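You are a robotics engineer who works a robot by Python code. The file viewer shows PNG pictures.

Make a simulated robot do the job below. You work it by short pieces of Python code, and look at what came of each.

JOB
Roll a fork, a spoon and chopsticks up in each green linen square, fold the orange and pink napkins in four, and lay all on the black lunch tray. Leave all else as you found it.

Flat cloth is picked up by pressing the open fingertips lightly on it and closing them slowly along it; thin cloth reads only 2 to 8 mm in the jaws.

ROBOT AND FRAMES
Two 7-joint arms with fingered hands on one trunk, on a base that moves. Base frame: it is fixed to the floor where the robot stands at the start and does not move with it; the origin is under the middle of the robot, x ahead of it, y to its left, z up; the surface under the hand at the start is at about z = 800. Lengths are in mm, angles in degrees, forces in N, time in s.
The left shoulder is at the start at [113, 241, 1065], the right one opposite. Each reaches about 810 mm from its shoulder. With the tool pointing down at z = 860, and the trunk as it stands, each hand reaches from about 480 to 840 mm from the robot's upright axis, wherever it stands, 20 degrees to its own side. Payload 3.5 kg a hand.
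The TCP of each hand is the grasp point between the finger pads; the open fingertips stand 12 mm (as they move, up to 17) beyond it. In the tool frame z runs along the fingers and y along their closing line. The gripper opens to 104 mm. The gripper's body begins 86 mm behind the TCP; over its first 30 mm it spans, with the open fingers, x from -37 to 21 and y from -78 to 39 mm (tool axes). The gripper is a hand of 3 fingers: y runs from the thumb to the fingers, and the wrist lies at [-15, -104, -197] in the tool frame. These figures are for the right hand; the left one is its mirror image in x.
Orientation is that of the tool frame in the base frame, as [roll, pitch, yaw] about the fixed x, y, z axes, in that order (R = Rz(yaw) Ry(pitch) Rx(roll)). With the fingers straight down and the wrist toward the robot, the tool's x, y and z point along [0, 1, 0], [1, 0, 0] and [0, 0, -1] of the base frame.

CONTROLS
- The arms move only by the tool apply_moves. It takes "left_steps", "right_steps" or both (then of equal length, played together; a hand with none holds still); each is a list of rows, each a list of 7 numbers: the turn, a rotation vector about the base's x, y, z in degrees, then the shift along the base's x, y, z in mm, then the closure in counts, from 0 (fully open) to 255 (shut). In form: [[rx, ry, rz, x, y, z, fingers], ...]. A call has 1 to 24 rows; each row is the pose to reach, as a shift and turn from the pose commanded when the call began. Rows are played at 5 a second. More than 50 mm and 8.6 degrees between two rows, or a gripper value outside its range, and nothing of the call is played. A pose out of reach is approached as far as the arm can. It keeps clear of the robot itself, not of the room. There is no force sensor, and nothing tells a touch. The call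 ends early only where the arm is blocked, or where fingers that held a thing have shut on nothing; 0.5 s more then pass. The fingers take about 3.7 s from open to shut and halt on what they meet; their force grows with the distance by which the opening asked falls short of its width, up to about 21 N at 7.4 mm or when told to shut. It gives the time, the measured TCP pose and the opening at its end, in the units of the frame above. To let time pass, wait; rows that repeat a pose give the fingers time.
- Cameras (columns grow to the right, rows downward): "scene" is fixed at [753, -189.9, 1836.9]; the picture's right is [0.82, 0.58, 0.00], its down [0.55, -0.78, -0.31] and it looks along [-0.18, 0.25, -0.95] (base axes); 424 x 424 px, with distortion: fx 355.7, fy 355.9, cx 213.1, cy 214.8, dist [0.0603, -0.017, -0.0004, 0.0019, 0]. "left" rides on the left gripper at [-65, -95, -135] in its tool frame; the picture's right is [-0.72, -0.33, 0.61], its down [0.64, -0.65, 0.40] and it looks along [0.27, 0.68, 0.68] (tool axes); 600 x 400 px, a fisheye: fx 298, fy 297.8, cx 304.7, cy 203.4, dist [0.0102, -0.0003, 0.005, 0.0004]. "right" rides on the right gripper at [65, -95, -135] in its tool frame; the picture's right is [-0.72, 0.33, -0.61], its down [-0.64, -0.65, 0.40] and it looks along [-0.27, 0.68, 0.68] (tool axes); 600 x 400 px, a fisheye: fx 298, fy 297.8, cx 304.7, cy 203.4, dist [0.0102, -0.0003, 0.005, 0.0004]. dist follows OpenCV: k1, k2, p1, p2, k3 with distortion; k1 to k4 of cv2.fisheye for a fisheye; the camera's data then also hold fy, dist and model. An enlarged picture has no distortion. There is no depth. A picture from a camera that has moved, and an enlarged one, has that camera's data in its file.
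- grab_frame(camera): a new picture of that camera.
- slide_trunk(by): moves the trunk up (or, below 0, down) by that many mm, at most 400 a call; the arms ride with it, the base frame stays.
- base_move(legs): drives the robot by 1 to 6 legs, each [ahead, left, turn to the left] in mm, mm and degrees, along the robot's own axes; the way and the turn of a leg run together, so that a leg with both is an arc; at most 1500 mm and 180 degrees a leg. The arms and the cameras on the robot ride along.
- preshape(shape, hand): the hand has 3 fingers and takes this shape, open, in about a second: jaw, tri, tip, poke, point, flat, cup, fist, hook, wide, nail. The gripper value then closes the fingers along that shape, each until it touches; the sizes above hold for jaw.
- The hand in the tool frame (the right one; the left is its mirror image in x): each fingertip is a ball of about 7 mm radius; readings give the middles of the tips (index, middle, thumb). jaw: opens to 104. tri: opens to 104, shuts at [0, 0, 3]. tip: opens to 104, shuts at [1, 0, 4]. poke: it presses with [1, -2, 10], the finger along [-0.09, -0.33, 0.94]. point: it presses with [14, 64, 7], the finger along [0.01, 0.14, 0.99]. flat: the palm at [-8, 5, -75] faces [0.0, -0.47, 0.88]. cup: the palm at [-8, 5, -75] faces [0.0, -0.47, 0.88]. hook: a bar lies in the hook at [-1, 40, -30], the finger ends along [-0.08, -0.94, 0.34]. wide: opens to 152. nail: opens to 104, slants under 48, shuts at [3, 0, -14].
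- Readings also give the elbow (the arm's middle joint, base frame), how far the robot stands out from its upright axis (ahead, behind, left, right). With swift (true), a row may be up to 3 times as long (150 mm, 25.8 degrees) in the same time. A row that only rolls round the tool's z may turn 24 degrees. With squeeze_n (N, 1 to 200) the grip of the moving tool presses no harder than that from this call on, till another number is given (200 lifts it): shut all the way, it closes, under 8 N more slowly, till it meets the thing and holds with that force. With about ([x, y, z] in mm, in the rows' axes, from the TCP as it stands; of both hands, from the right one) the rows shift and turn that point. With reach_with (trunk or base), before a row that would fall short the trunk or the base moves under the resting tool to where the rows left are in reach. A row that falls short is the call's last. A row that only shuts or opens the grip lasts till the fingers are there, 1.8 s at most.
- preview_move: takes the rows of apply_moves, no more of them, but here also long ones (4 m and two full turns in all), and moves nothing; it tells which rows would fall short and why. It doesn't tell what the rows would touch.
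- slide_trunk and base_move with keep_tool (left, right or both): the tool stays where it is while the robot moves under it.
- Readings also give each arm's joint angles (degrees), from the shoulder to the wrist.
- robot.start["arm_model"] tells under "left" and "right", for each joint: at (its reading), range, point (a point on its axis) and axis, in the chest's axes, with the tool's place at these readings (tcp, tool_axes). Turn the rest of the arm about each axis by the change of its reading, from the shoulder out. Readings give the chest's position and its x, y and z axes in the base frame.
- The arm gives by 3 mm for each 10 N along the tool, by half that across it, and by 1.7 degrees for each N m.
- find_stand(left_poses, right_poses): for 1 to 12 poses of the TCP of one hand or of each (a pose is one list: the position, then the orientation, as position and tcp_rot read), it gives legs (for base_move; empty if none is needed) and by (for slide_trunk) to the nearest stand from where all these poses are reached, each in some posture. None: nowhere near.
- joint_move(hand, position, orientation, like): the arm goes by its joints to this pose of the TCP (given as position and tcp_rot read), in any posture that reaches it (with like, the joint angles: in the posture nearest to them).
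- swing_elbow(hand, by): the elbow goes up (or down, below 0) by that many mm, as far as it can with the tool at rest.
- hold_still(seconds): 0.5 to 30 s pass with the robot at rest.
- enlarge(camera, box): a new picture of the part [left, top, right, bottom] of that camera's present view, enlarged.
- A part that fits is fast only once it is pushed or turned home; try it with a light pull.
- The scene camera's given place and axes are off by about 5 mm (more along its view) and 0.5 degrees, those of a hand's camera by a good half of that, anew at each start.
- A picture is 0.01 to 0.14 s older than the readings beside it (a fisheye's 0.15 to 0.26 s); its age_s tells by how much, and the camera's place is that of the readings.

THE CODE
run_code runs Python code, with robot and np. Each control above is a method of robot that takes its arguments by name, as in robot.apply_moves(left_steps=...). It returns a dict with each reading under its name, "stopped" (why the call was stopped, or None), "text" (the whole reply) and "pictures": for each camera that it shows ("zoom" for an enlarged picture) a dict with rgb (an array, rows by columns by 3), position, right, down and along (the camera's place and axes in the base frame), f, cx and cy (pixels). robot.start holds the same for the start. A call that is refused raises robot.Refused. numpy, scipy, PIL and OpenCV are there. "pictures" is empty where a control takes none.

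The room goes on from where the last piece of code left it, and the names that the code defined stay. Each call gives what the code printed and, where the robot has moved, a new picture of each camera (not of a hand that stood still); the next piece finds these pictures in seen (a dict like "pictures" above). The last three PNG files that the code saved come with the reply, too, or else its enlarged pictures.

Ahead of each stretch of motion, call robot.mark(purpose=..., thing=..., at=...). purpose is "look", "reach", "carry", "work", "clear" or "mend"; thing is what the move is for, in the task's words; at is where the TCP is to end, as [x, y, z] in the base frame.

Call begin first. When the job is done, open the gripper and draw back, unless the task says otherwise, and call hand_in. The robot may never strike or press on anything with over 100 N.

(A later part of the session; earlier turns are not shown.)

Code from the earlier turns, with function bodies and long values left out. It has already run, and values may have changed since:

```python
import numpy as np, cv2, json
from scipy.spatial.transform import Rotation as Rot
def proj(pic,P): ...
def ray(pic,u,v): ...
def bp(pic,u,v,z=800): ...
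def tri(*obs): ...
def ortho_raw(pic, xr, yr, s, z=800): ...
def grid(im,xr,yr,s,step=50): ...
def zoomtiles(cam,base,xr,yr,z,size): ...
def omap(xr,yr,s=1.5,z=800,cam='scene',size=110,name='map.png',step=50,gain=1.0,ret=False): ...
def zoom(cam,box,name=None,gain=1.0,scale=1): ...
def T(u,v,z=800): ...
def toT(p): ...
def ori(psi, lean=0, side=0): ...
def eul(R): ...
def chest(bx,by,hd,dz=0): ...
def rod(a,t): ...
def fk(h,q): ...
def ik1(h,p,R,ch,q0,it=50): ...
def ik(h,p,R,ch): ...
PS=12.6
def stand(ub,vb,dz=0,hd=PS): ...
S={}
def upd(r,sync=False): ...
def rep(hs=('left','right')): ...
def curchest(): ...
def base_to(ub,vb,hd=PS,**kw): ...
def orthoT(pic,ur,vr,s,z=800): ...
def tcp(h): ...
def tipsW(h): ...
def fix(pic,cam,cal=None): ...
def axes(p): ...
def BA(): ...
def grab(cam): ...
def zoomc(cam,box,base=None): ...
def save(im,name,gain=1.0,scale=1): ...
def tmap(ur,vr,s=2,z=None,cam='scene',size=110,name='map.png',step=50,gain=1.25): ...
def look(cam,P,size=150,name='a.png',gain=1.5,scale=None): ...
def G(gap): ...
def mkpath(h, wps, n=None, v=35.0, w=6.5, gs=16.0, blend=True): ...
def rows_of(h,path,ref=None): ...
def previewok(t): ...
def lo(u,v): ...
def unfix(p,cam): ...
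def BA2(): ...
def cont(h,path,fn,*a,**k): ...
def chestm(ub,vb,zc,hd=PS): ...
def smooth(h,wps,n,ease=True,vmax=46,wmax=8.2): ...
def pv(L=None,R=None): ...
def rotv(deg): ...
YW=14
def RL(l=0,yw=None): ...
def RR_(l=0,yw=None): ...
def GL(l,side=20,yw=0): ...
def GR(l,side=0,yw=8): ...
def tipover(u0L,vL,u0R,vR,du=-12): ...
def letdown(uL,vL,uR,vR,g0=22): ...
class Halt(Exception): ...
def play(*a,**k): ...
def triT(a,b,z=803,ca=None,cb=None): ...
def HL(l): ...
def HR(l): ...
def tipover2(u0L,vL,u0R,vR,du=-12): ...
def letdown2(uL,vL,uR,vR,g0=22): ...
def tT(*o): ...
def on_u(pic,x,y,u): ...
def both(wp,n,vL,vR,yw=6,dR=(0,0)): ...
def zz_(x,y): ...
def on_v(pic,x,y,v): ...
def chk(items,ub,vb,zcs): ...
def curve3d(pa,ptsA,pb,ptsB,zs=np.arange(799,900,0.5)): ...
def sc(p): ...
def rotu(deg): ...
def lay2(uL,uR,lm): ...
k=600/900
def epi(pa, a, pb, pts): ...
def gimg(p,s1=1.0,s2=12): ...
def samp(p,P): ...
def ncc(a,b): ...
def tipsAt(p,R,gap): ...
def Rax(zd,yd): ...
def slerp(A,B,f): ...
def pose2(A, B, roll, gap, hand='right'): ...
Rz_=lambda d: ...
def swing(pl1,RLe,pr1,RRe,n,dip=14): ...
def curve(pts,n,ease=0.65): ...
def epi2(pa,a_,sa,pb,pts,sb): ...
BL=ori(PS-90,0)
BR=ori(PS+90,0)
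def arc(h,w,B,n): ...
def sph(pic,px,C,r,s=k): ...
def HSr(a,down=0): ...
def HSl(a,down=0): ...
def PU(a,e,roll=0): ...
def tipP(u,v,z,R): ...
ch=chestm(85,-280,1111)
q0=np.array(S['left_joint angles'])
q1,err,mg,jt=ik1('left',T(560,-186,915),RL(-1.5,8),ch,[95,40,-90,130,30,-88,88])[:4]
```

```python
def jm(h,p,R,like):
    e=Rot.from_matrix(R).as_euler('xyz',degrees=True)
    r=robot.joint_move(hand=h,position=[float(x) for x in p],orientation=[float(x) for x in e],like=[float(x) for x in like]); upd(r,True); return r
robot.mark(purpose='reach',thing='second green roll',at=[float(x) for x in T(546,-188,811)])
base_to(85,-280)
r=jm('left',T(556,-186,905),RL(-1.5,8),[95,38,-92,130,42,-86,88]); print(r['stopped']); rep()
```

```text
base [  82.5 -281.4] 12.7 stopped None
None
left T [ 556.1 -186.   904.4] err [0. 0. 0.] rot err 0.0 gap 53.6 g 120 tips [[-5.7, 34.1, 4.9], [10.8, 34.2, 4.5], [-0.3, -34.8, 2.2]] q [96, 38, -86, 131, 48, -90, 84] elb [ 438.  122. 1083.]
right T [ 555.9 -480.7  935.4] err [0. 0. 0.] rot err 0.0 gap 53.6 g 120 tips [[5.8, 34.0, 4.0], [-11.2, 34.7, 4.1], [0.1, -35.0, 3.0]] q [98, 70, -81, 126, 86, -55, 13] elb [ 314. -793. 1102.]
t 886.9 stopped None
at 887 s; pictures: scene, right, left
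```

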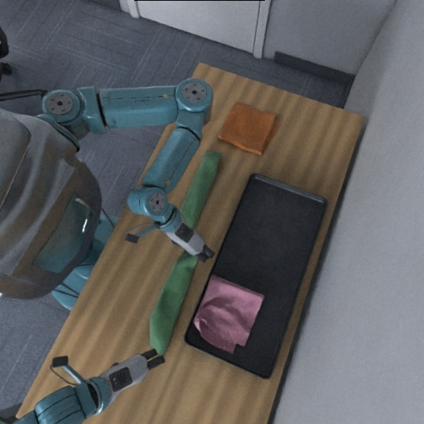

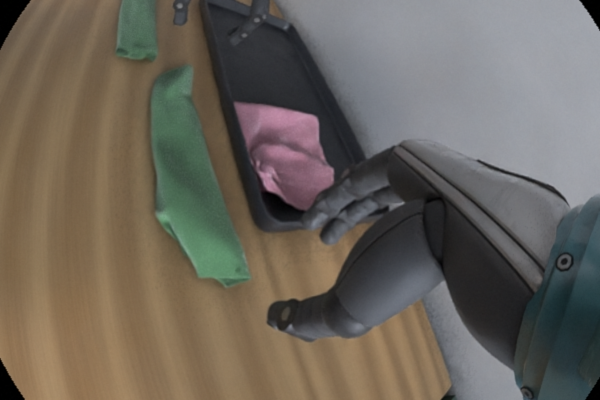

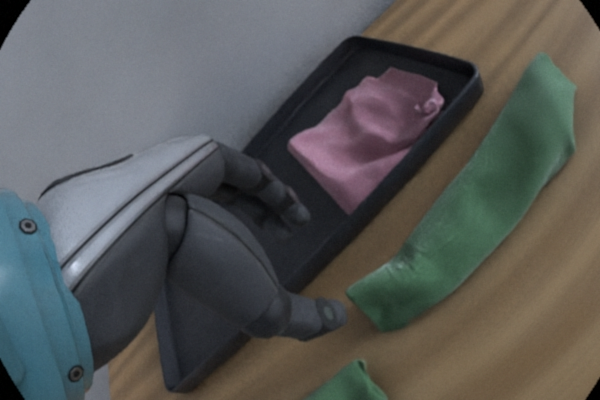

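```python
tmap((480,640),(-490,-140),s=3,z=810,cam='right',size=160,name='map.png',step=25)
zr=look('right',T(555,-430,812),size=120,name='b.png',gain=1.5,scale=1.5)
zl=look('left',T(546,-190,812),size=120,name='a.png',gain=1.5,scale=1.5)
```

```text
at 887 s; pictures: map.png, b.png, a.png
```

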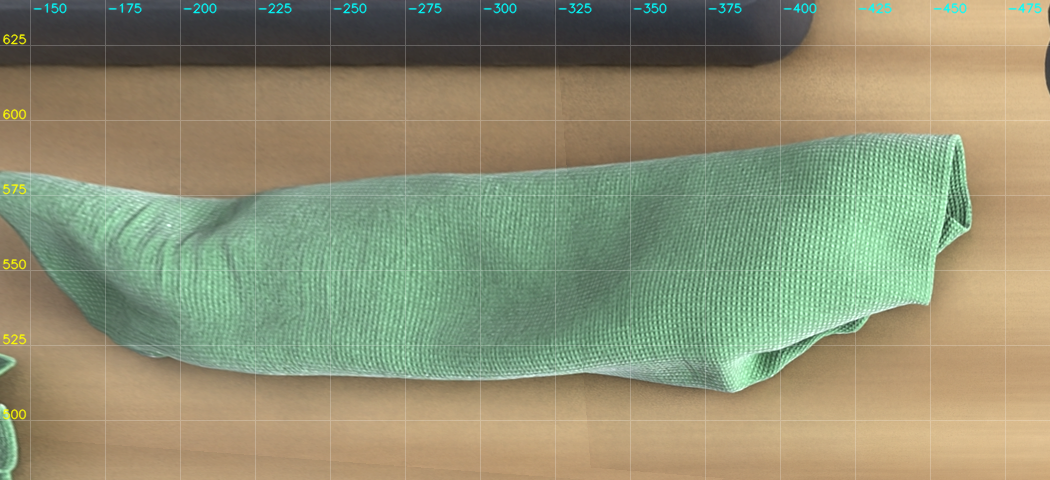

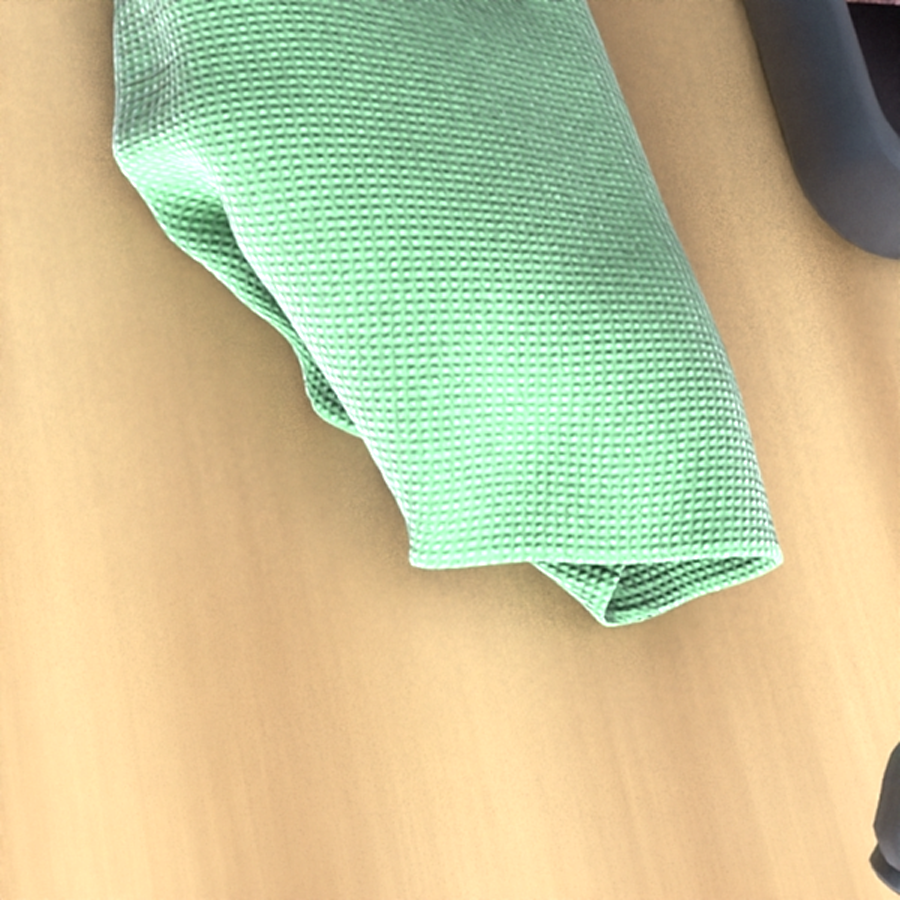

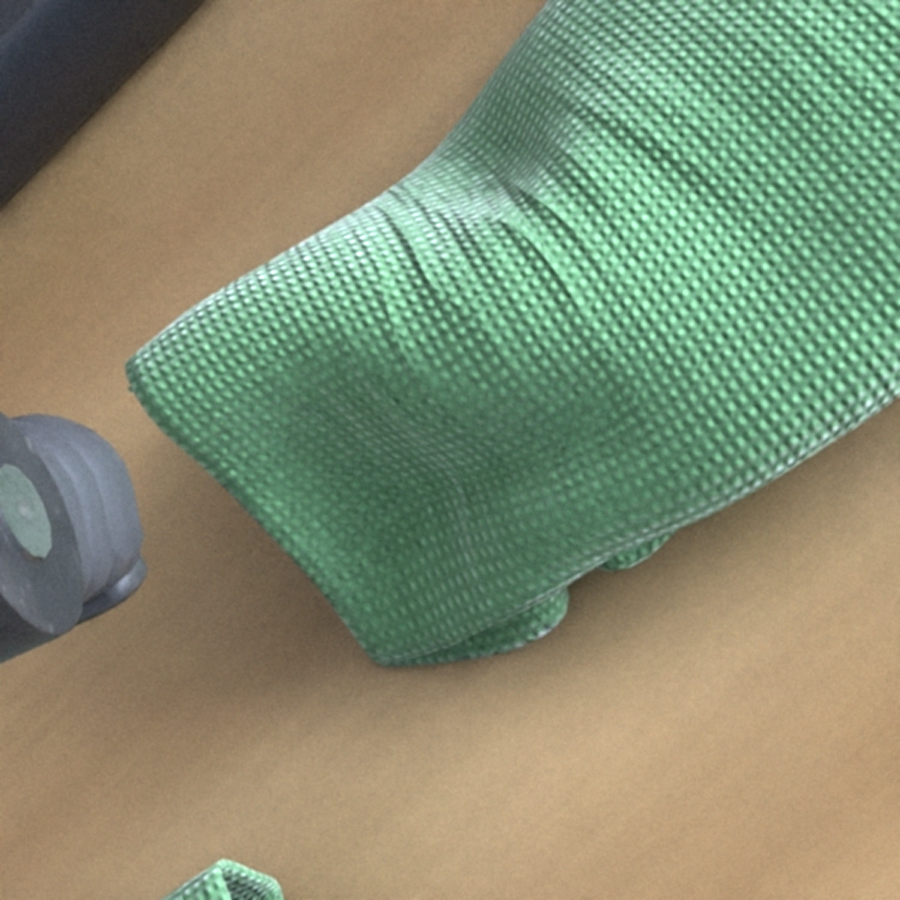

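```python
RLg=RL(-1.5,6); RRg=RR_(-1.5,7)
L=smooth('left',[(T(547,-188,870),RLg,G(58)),(T(545,-188,845),RLg,G(58)),(T(545,-188,811),RLg,G(58))],10)
Rr=smooth('right',[(T(560,-446,880),RR_(-1.5,14),G(64)),(T(561,-438,845),RRg,G(64)),(T(561,-438,811),RRg,G(64))],10)
while len(L)<len(Rr): L.insert(0,L[0])
play(L,Rr)
zr=look('right',T(558,-432,812),size=170,name='b.png',gain=1.5,scale=1.5)
zl=look('left',T(546,-195,812),size=170,name='a.png',gain=1.5,scale=1.5)
```

```text
left T [ 544.9 -188.1  812.5] err [-0.1 -0.1  1.5] rot err 0.2 gap 56.9 g 113 tips [[-6.1, 36.2, 3.2], [11.2, 35.6, 4.1], [-0.4, -37.3, 2.8]] q [86, 36, -95, 129, 32, -87, 90] elb [ 431.  117. 1031.]
right T [ 560.7 -437.7  812. ] err [-0.3  0.3  1. ] rot err 0.2 gap 64.4 g 98 tips [[5.3, 38.8, 4.5], [-11.4, 38.7, 4.4], [-0.4, -40.4, 3.4]] q [84, 50, -92, 131, 32, -77, 80] elb [ 385. -735. 1038.]
t 889.3 stopped None
at 889 s; pictures: scene, right, left, b.png, a.png
```

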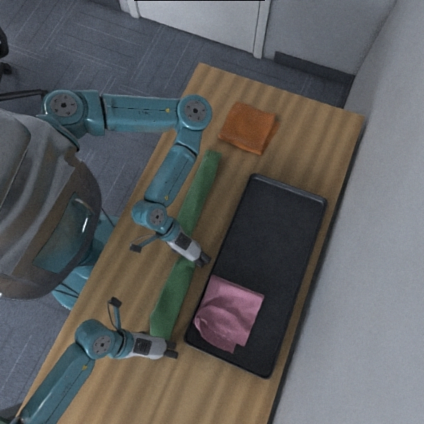

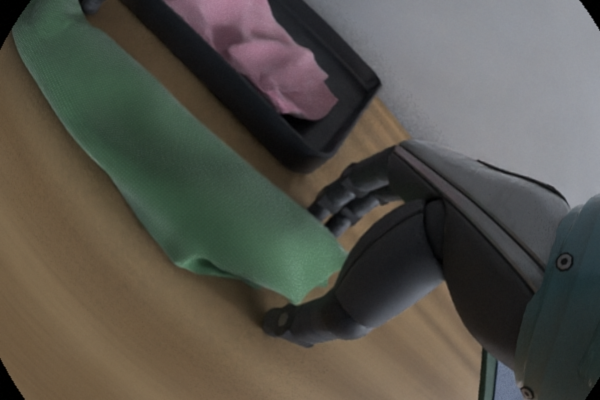

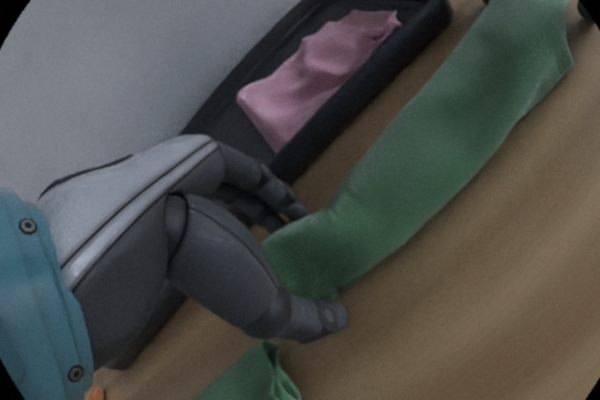

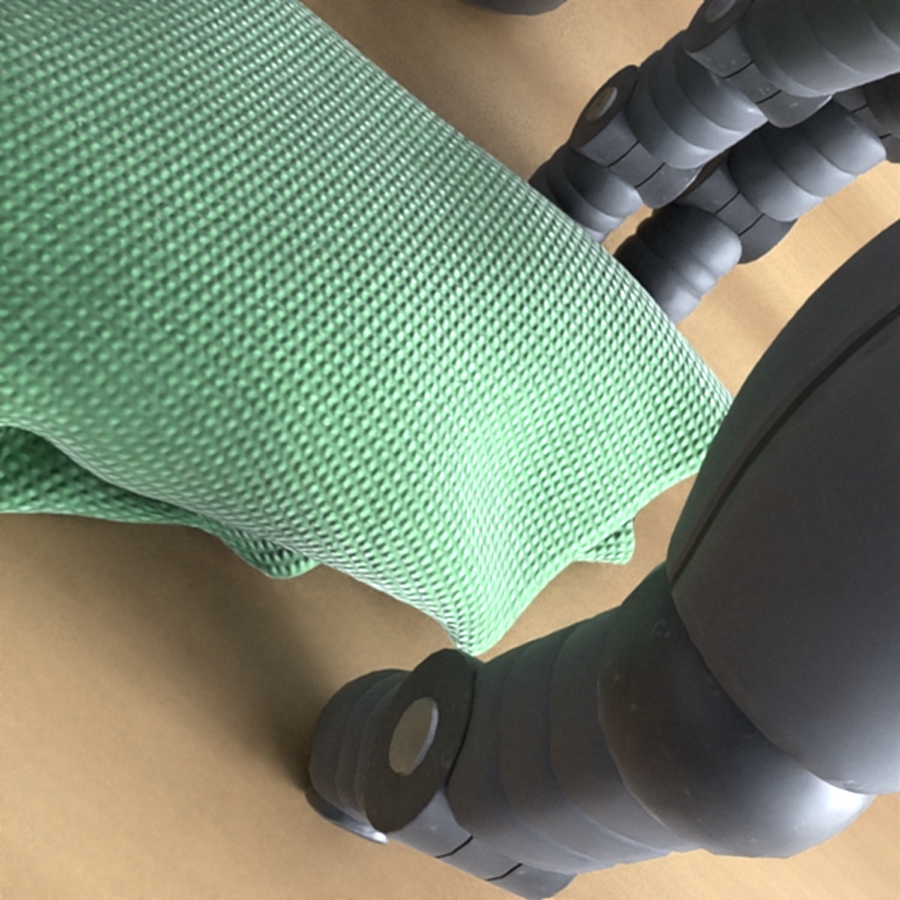

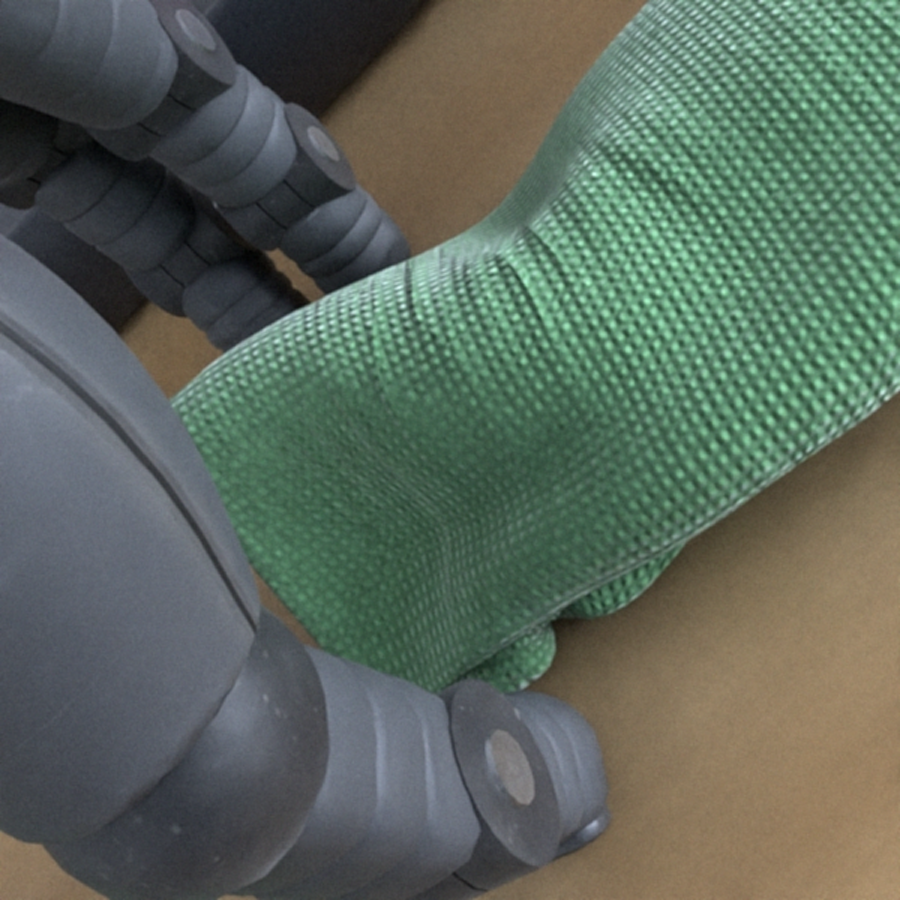

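```python
L=mkpath('left',[(T(545,-190,810.5),RLg,G(48),2),(T(545,-190,809.5),RLg,255,11),(None,None,255,2)])
Rr=mkpath('right',[(T(561,-433,810.5),RRg,G(52),2),(T(561,-433,809.5),RRg,255,11),(None,None,255,2)])
play(L,Rr,squeeze_n=20)
robot.mark(purpose='carry',thing='second green roll',at=[float(x) for x in T(815,-130,823)])
L=smooth('left',[(T(549,-189,875),RLg,255)],7); Rr=smooth('right',[(T(557,-434,875),RRg,255)],7)
play(L,Rr)
zr=look('right',T(555,-370,850),size=330,name='b.png',gain=1.4,scale=1.5)
zl=look('left',T(550,-260,850),size=330,name='a.png',gain=1.4,scale=1.5)
```

```text
left T [ 545.1 -189.9  811.5] err [0.1 0.1 2. ] rot err 0.2 gap 7.9 g 255 tips [[-6.9, 10.3, 4.6], [11.7, 10.2, 4.0], [-2.3, -5.3, 0.6]] q [85, 36, -95, 129, 31, -87, 90] elb [ 432.  116. 1029.]
right T [ 560.7 -432.2  810.7] err [-0.3  0.8  1.2] rot err 0.2 gap 7.6 g 255 tips [[4.8, 10.7, 2.8], [-9.8, 7.8, 3.0], [1.0, -4.0, 0.2]] q [83, 50, -92, 130, 32, -78, 81] elb [ 389. -730. 1036.]
t 894.6 stopped None
left T [ 548.3 -189.   875.5] err [-0.7  0.   0.5] rot err 0.1 gap 6.8 g 255 tips [[-6.0, 11.1, 4.0], [10.3, 10.3, 3.5], [-2.3, -5.3, 0.6]] q [93, 36, -89, 132, 43, -91, 88] elb [ 439.  117. 1066.]
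right T [ 556.7 -433.8  874.8] err [-0.3  0.2 -0.2] rot err 0.2 gap 6.5 g 255 tips [[7.0, 9.9, 3.6], [-10.2, 8.5, 2.9], [2.0, -4.0, 1.2]] q [91, 51, -87, 135, 44, -83, 79] elb [ 392. -735. 1068.]
t 896.4 stopped None
at 896 s; pictures: scene, right, left, b.png, a.png
```

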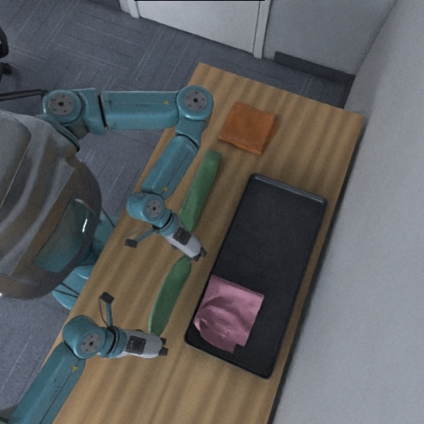

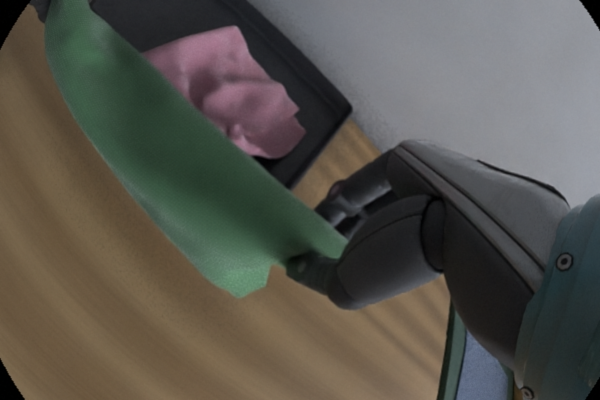

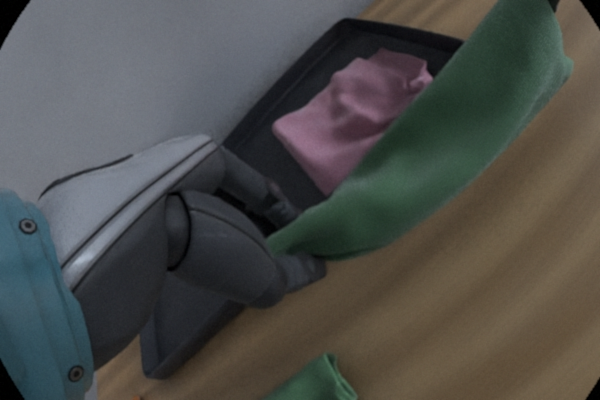

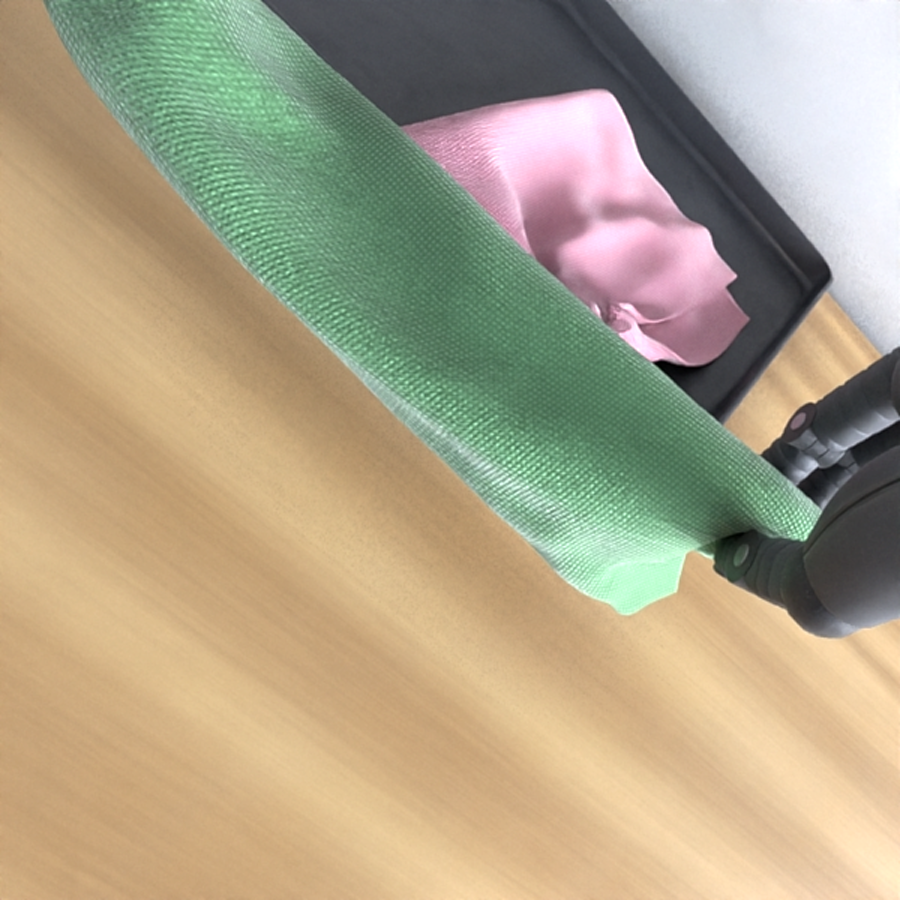

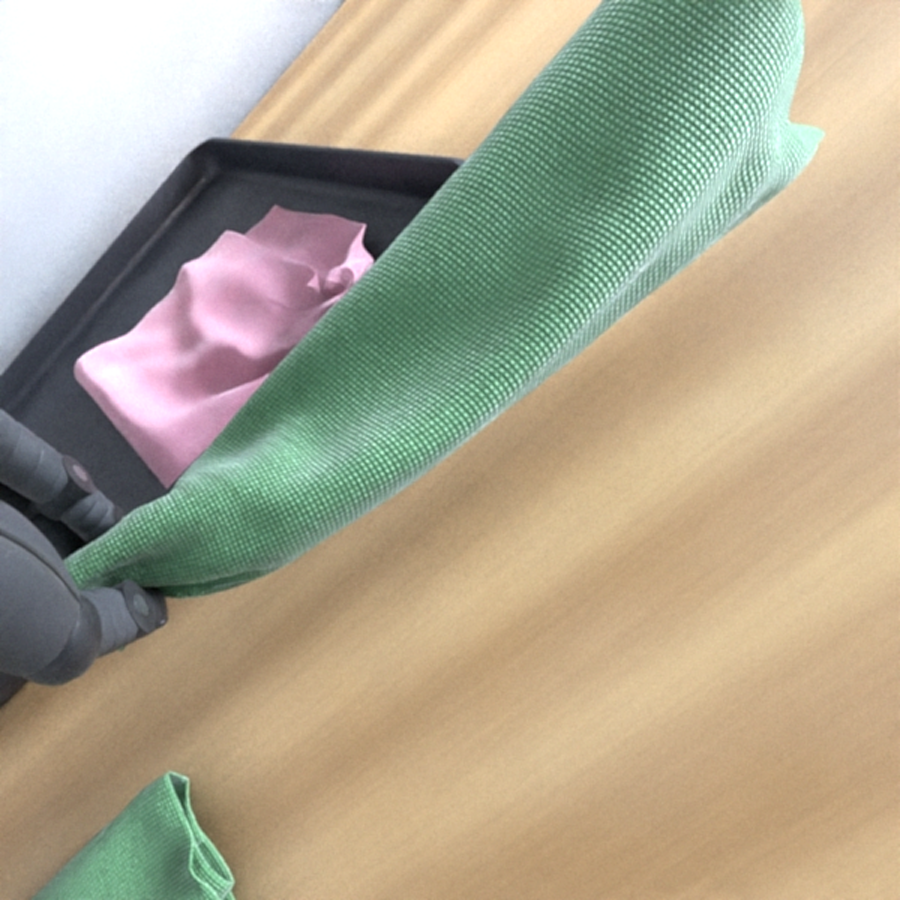

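```python
print('tab',tT((zr,628*k,615*k),(zl,823*k,131*k)),tT((zr,677*k,593*k),(zl,823*k,131*k)))
polyr=[(50,0),(70,55),(150,160),(250,270),(400,415),(560,570),(628,615)]
for a in [(270,572),(400,492),(520,398),(650,297),(760,205)]: print(a,epi2(zl,a,k,zr,polyr,k))
tmap((480,640),(-490,-140),s=3,z=860,size=80,name='map.png',step=25)
```

```text
tab (array([ 530.8, -426.9,  832.3]), [1.1, 1.1]) (array([ 542.5, -436.8,  828.8]), [10.0, 10.0])
(270, 572) (array([ 530. , -226.3,  857. ]), 0.1, array([100.,  94.]))
(400, 492) (array([ 534.2, -276.5,  831. ]), 0.0, array([281., 300.]))
(520, 398) (array([ 540.4, -332. ,  812. ]), 0.0, array([427., 441.]))
(650, 297) (array([ 549.1, -398.9,  786.4]), 0.0, array([553., 564.]))
(760, 205) (array([ 524.3, -397. ,  837.3]), 1.2, array([560., 570.]))
at 896 s; pictures: map.png
```

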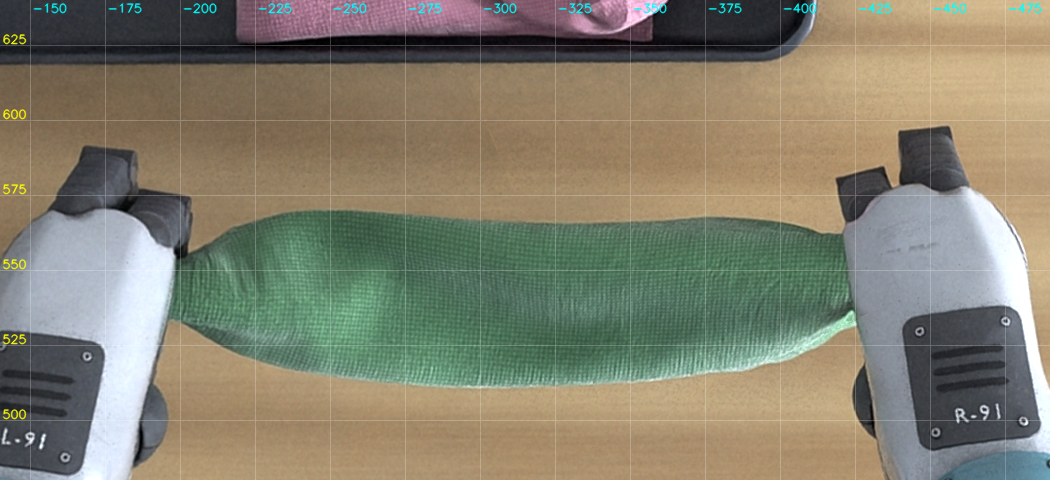

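```python
wp=[(575,-180,905,-2),(660,-155,918,-5),(780,-125,912,-10),(846,-117,872,-12)]
L=smooth('left',[(T(u-2,v,z),RL(l,6),255) for u,v,z,l in wp],20)
Rr=smooth('right',[(T(u+(3 if u<700 else 0),v-245,z),RR_(l,7),255) for u,v,z,l in wp],20)
print(len(L),len(Rr))
play(L,Rr)
zr=look('right',T(830,-310,835),size=330,name='b.png',gain=1.6,scale=1.5)
zl=look('left',T(830,-190,835),size=330,name='a.png',gain=1.6,scale=1.5)
tmap((700,900),(-430,-80),s=3,z=845,size=80,name='map.png',step=25)
```

```text
20 20
left T [ 843.7 -117.7  872.3] err [-0.3 -0.7  0.3] rot err 0.3 gap 6.5 g 255 tips [[-6.0, 11.1, 4.0], [11.4, 10.0, 3.6], [-2.3, -5.3, 0.6]] q [93, 24, -85, 62, 48, -48, 45] elb [ 467.   58. 1063.]
right T [ 845.8 -361.6  872.4] err [-0.2  0.4  0.4] rot err 0.1 gap 4.7 g 255 tips [[5.9, 11.2, 4.0], [-10.7, 8.6, 2.4], [0.8, -3.8, 1.3]] q [93, 12, -84, 55, 45, -51, 48] elb [ 480. -555. 1060.]
t 901.5 stopped None
at 902 s; pictures: scene, right, left, b.png, a.png, map.png
```

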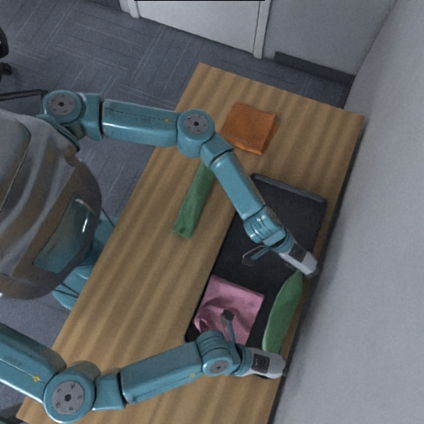

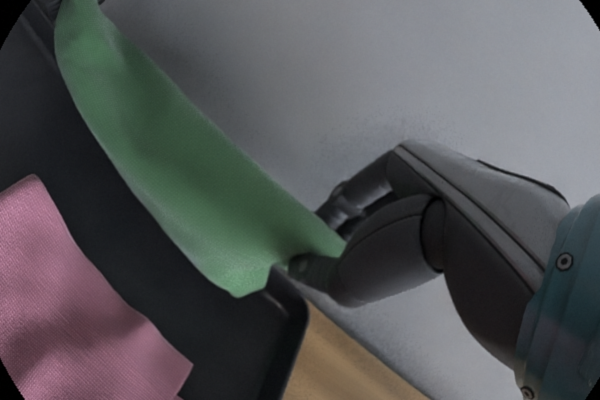

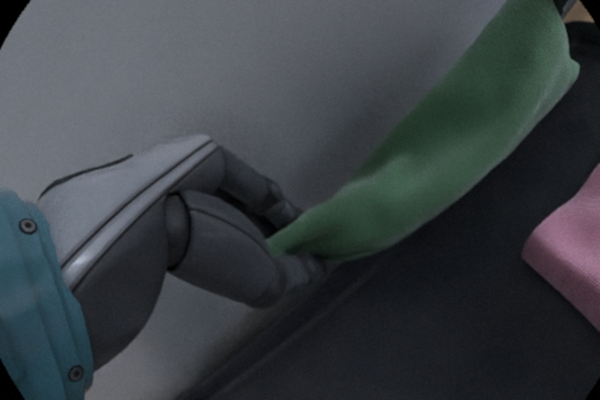

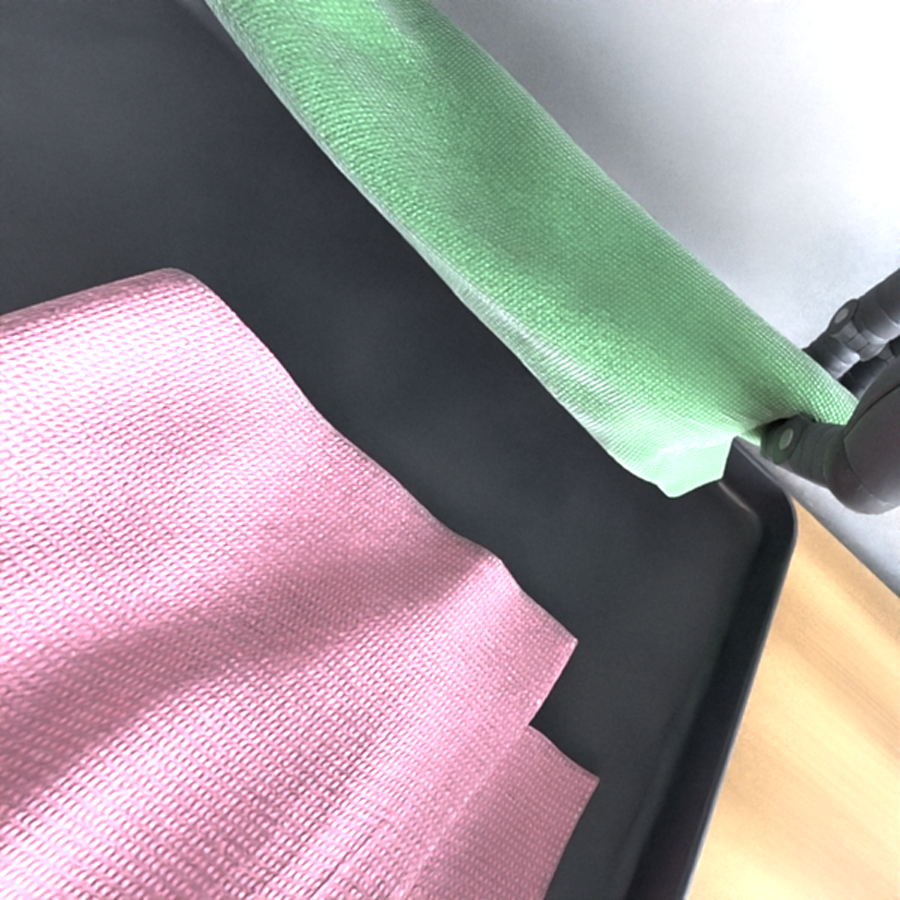

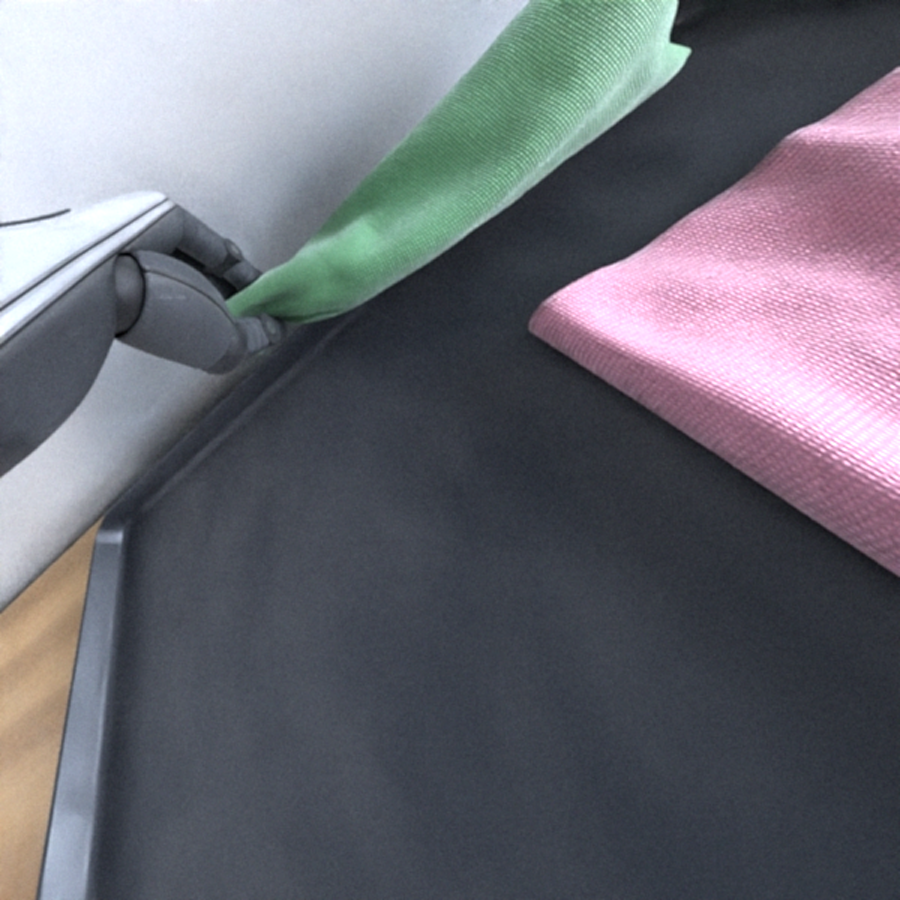

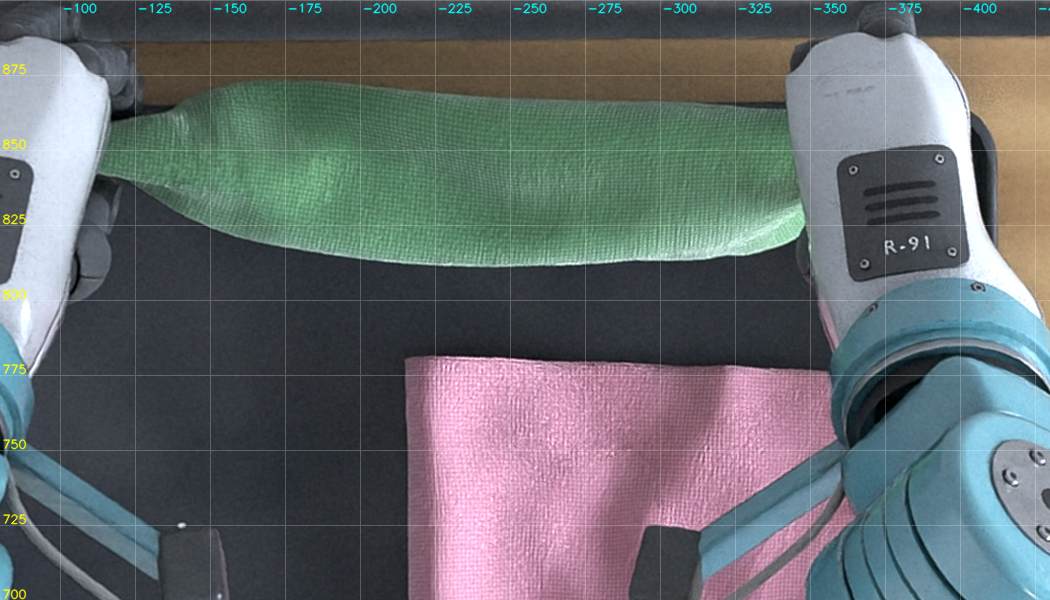

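```python
wp=[(843,852,-12),(832,837,-11),(822,826,-10),(824,822,-10)]
L=smooth('left',[(T(u-2,-117,z),RL(l,6),255) for u,z,l in wp],10)
Rr=smooth('right',[(T(u,-362,z),RR_(l,7),255) for u,z,l in wp],10)
play(L,Rr)
robot.mark(purpose='clear',thing='second green roll',at=[float(x) for x in T(790,-100,900)])
L=mkpath('left',[(T(820,-117,825),None,G(24),4),(T(818,-112,840),None,G(42),3),(T(812,-106,868),None,G(46),2),(T(795,-95,900),RL(-8,8),G(50),2)])
Rr=mkpath('right',[(T(822,-362,825),None,G(24),4),(T(820,-366,840),None,G(42),3),(T(814,-370,868),None,G(46),2),(T(795,-378,900),RR_(-8,8),G(50),2)])
play(L,Rr)
zr=look('right',T(820,-300,815),size=330,name='b.png',gain=1.6,scale=1.5)
zl=look('left',T(820,-190,815),size=330,name='a.png',gain=1.6,scale=1.5)
tmap((700,900),(-430,-80),s=3,z=815,size=80,name='map.png',step=25)
```

```text
left T [ 821.7 -117.5  822.5] err [-0.3 -0.5  0.5] rot err 0.1 gap 6.5 g 255 tips [[-6.0, 11.1, 4.0], [11.4, 10.0, 3.6], [-2.3, -5.3, 0.6]] q [88, 26, -85, 66, 44, -48, 50] elb [ 458.   66. 1038.]
right T [ 824.4 -361.4  822.7] err [0.4 0.6 0.7] rot err 0.2 gap 4.7 g 255 tips [[5.9, 11.2, 4.0], [-10.7, 8.6, 2.4], [0.8, -3.8, 1.3]] q [88, 14, -86, 58, 42, -50, 53] elb [ 474. -564. 1038.]
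t 904.0 stopped None
left T [794.6 -95.2 900.3] err [-0.4 -0.2  0.3] rot err 0.2 gap 48.6 g 132 tips [[-6.2, 32.1, 4.6], [11.1, 31.9, 4.6], [0.7, -31.8, 2.7]] q [96, 34, -85, 79, 53, -56, 45] elb [ 446.  108. 1081.]
right T [ 795.5 -377.7  900.7] err [0.5 0.3 0.7] rot err 0.2 gap 49.0 g 132 tips [[6.1, 32.2, 4.0], [-11.2, 31.4, 3.8], [-1.6, -33.5, 3.0]] q [96, 22, -84, 74, 49, -61, 52] elb [ 472. -608. 1078.]
t 907.4 stopped None
at 907 s; pictures: scene, right, left, b.png, a.png, map.png
```

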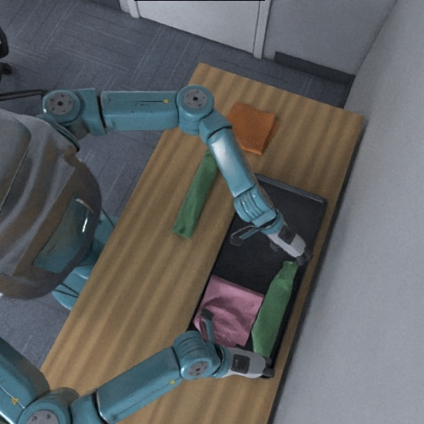

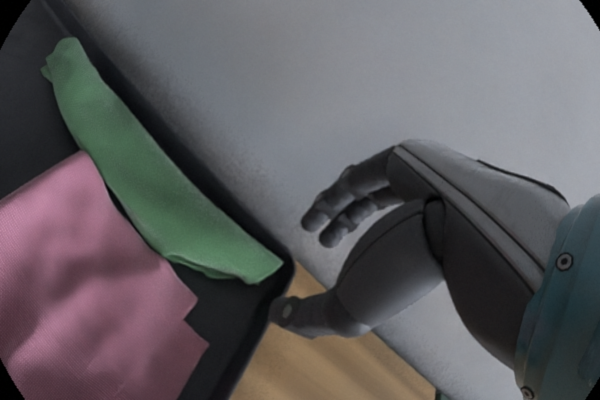

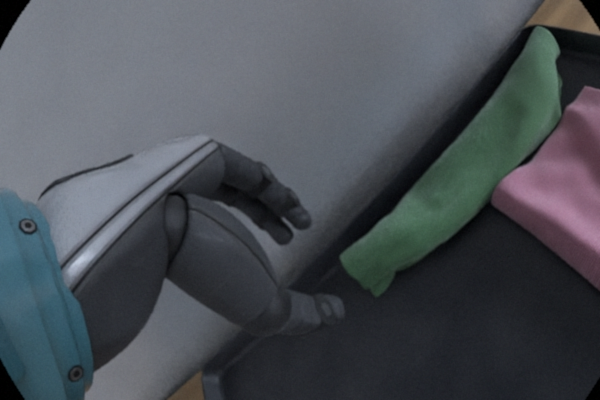

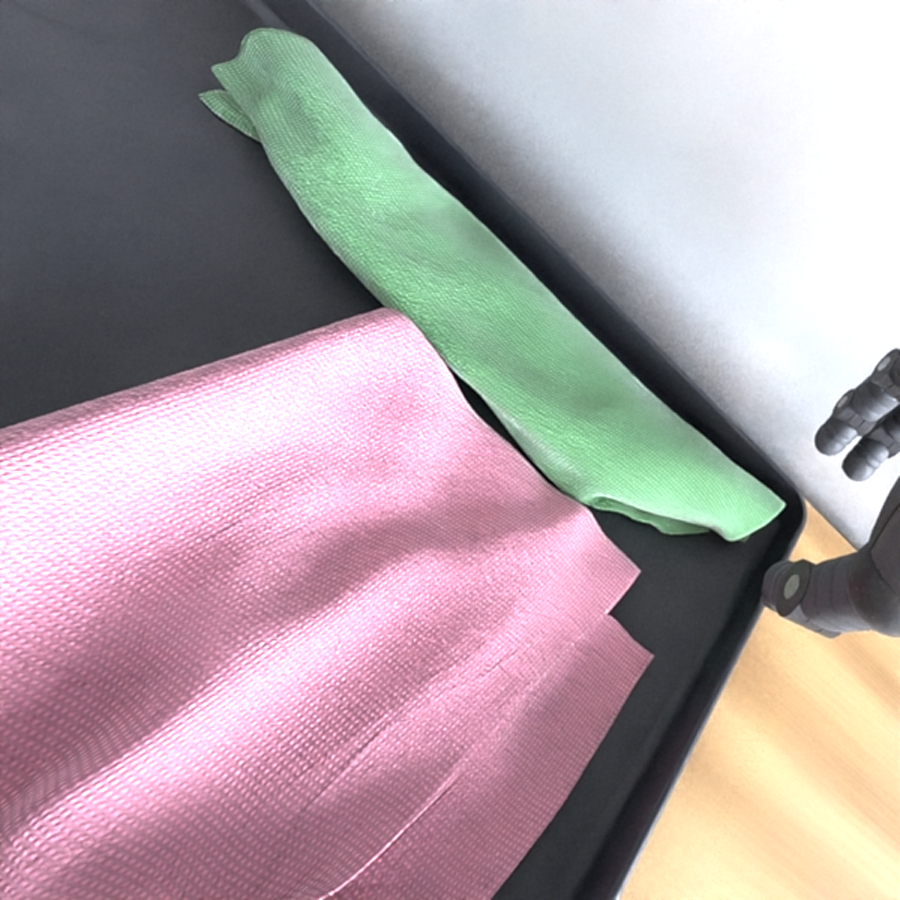

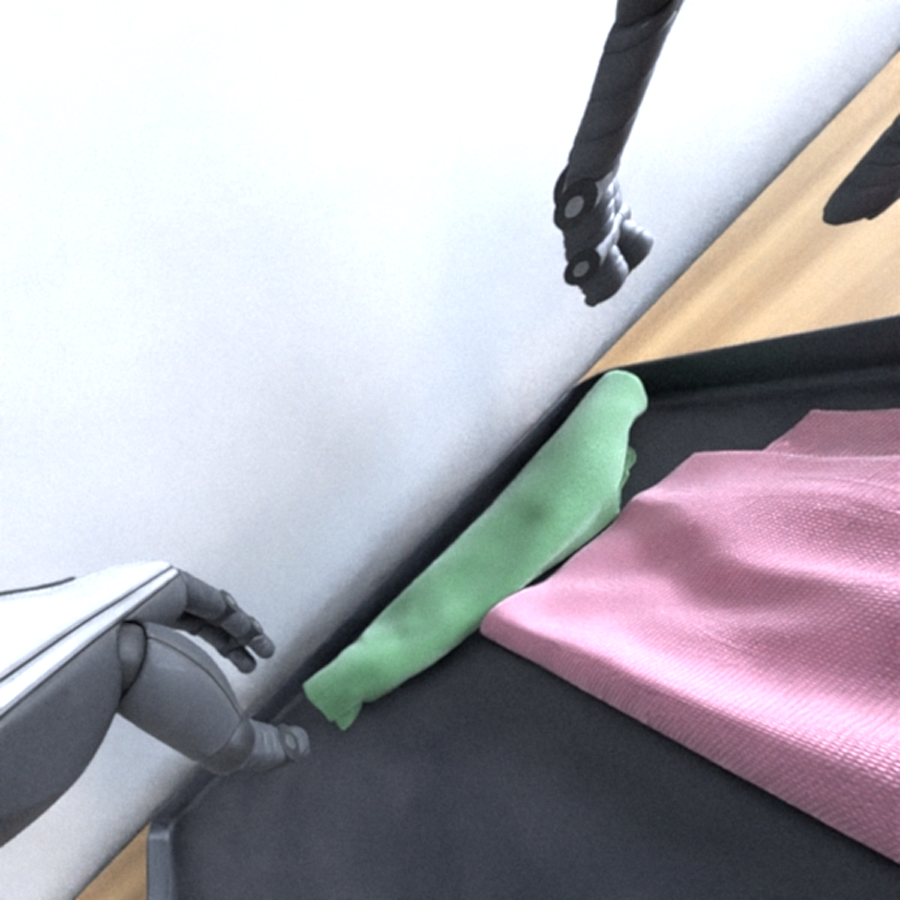

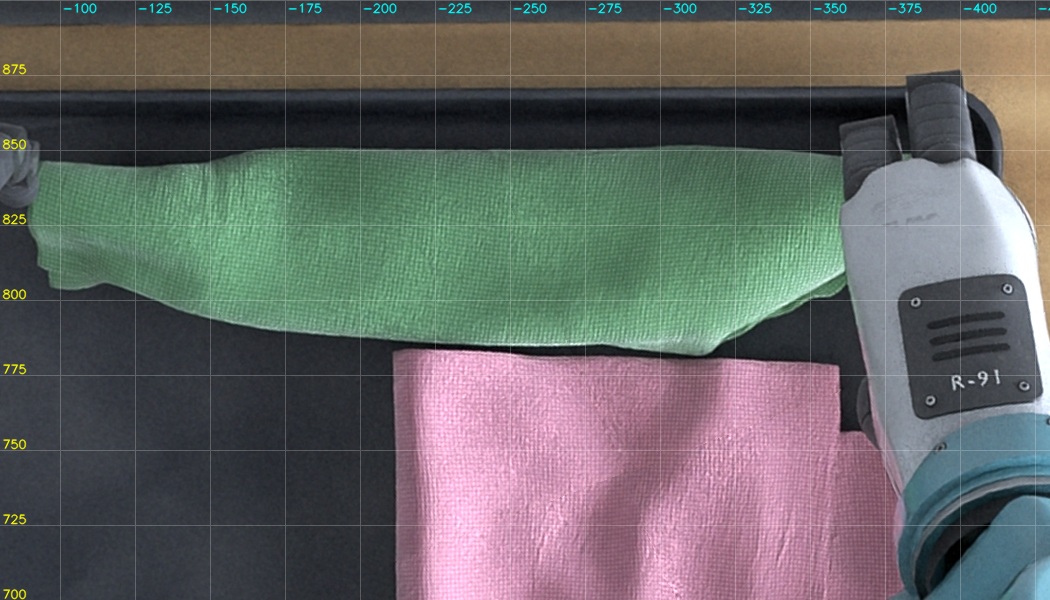

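```python
tmap((430,680),(170,420),s=4,z=810,size=60,name='map.png',step=25,gain=1.5)
tmap((400,920),(-200,490),s=1.6,z=805,size=140,name='a.png',step=50,gain=1.3)
for ub,vb,zc in ((120,60,1111),(120,100,1111),(120,140,1111),(120,100,1075)):
    print(ub,vb,end=' ')
    chk([('left',T(825,215,809.5),rotv(-12)@BL),('left',T(825,215,809.5),rotv(-5)@ori(PS-75)),('right',T(722,215,809.5),rotv(-5)@BR),('left',T(825,-55,822),rotv(-25)@ori(PS-80)),('right',T(722,-55,822),rotv(-5)@BR)],ub,vb,[zc])
```

```text
120 60 1111 l:e5/m10j4 l:e2/m9j4 r:e7/m0j2 l:e3/m3j2 r:e0/m44j6
120 100 1111 l:e5/m10j4 l:e2/m9j4 r:e0/m14j2 l:e44/m0j2 r:e0/m42j6
120 140 1111 l:e7/m10j4 l:e4/m9j4 r:e0/m22j2 l:e53/m3j2 r:e0/m40j6
120 100 1075 l:e0/m32j4 l:e0/m35j4 r:e0/m18j2 l:e9/m0j2 r:e0/m40j6
at 907 s; pictures: map.png, a.png
```

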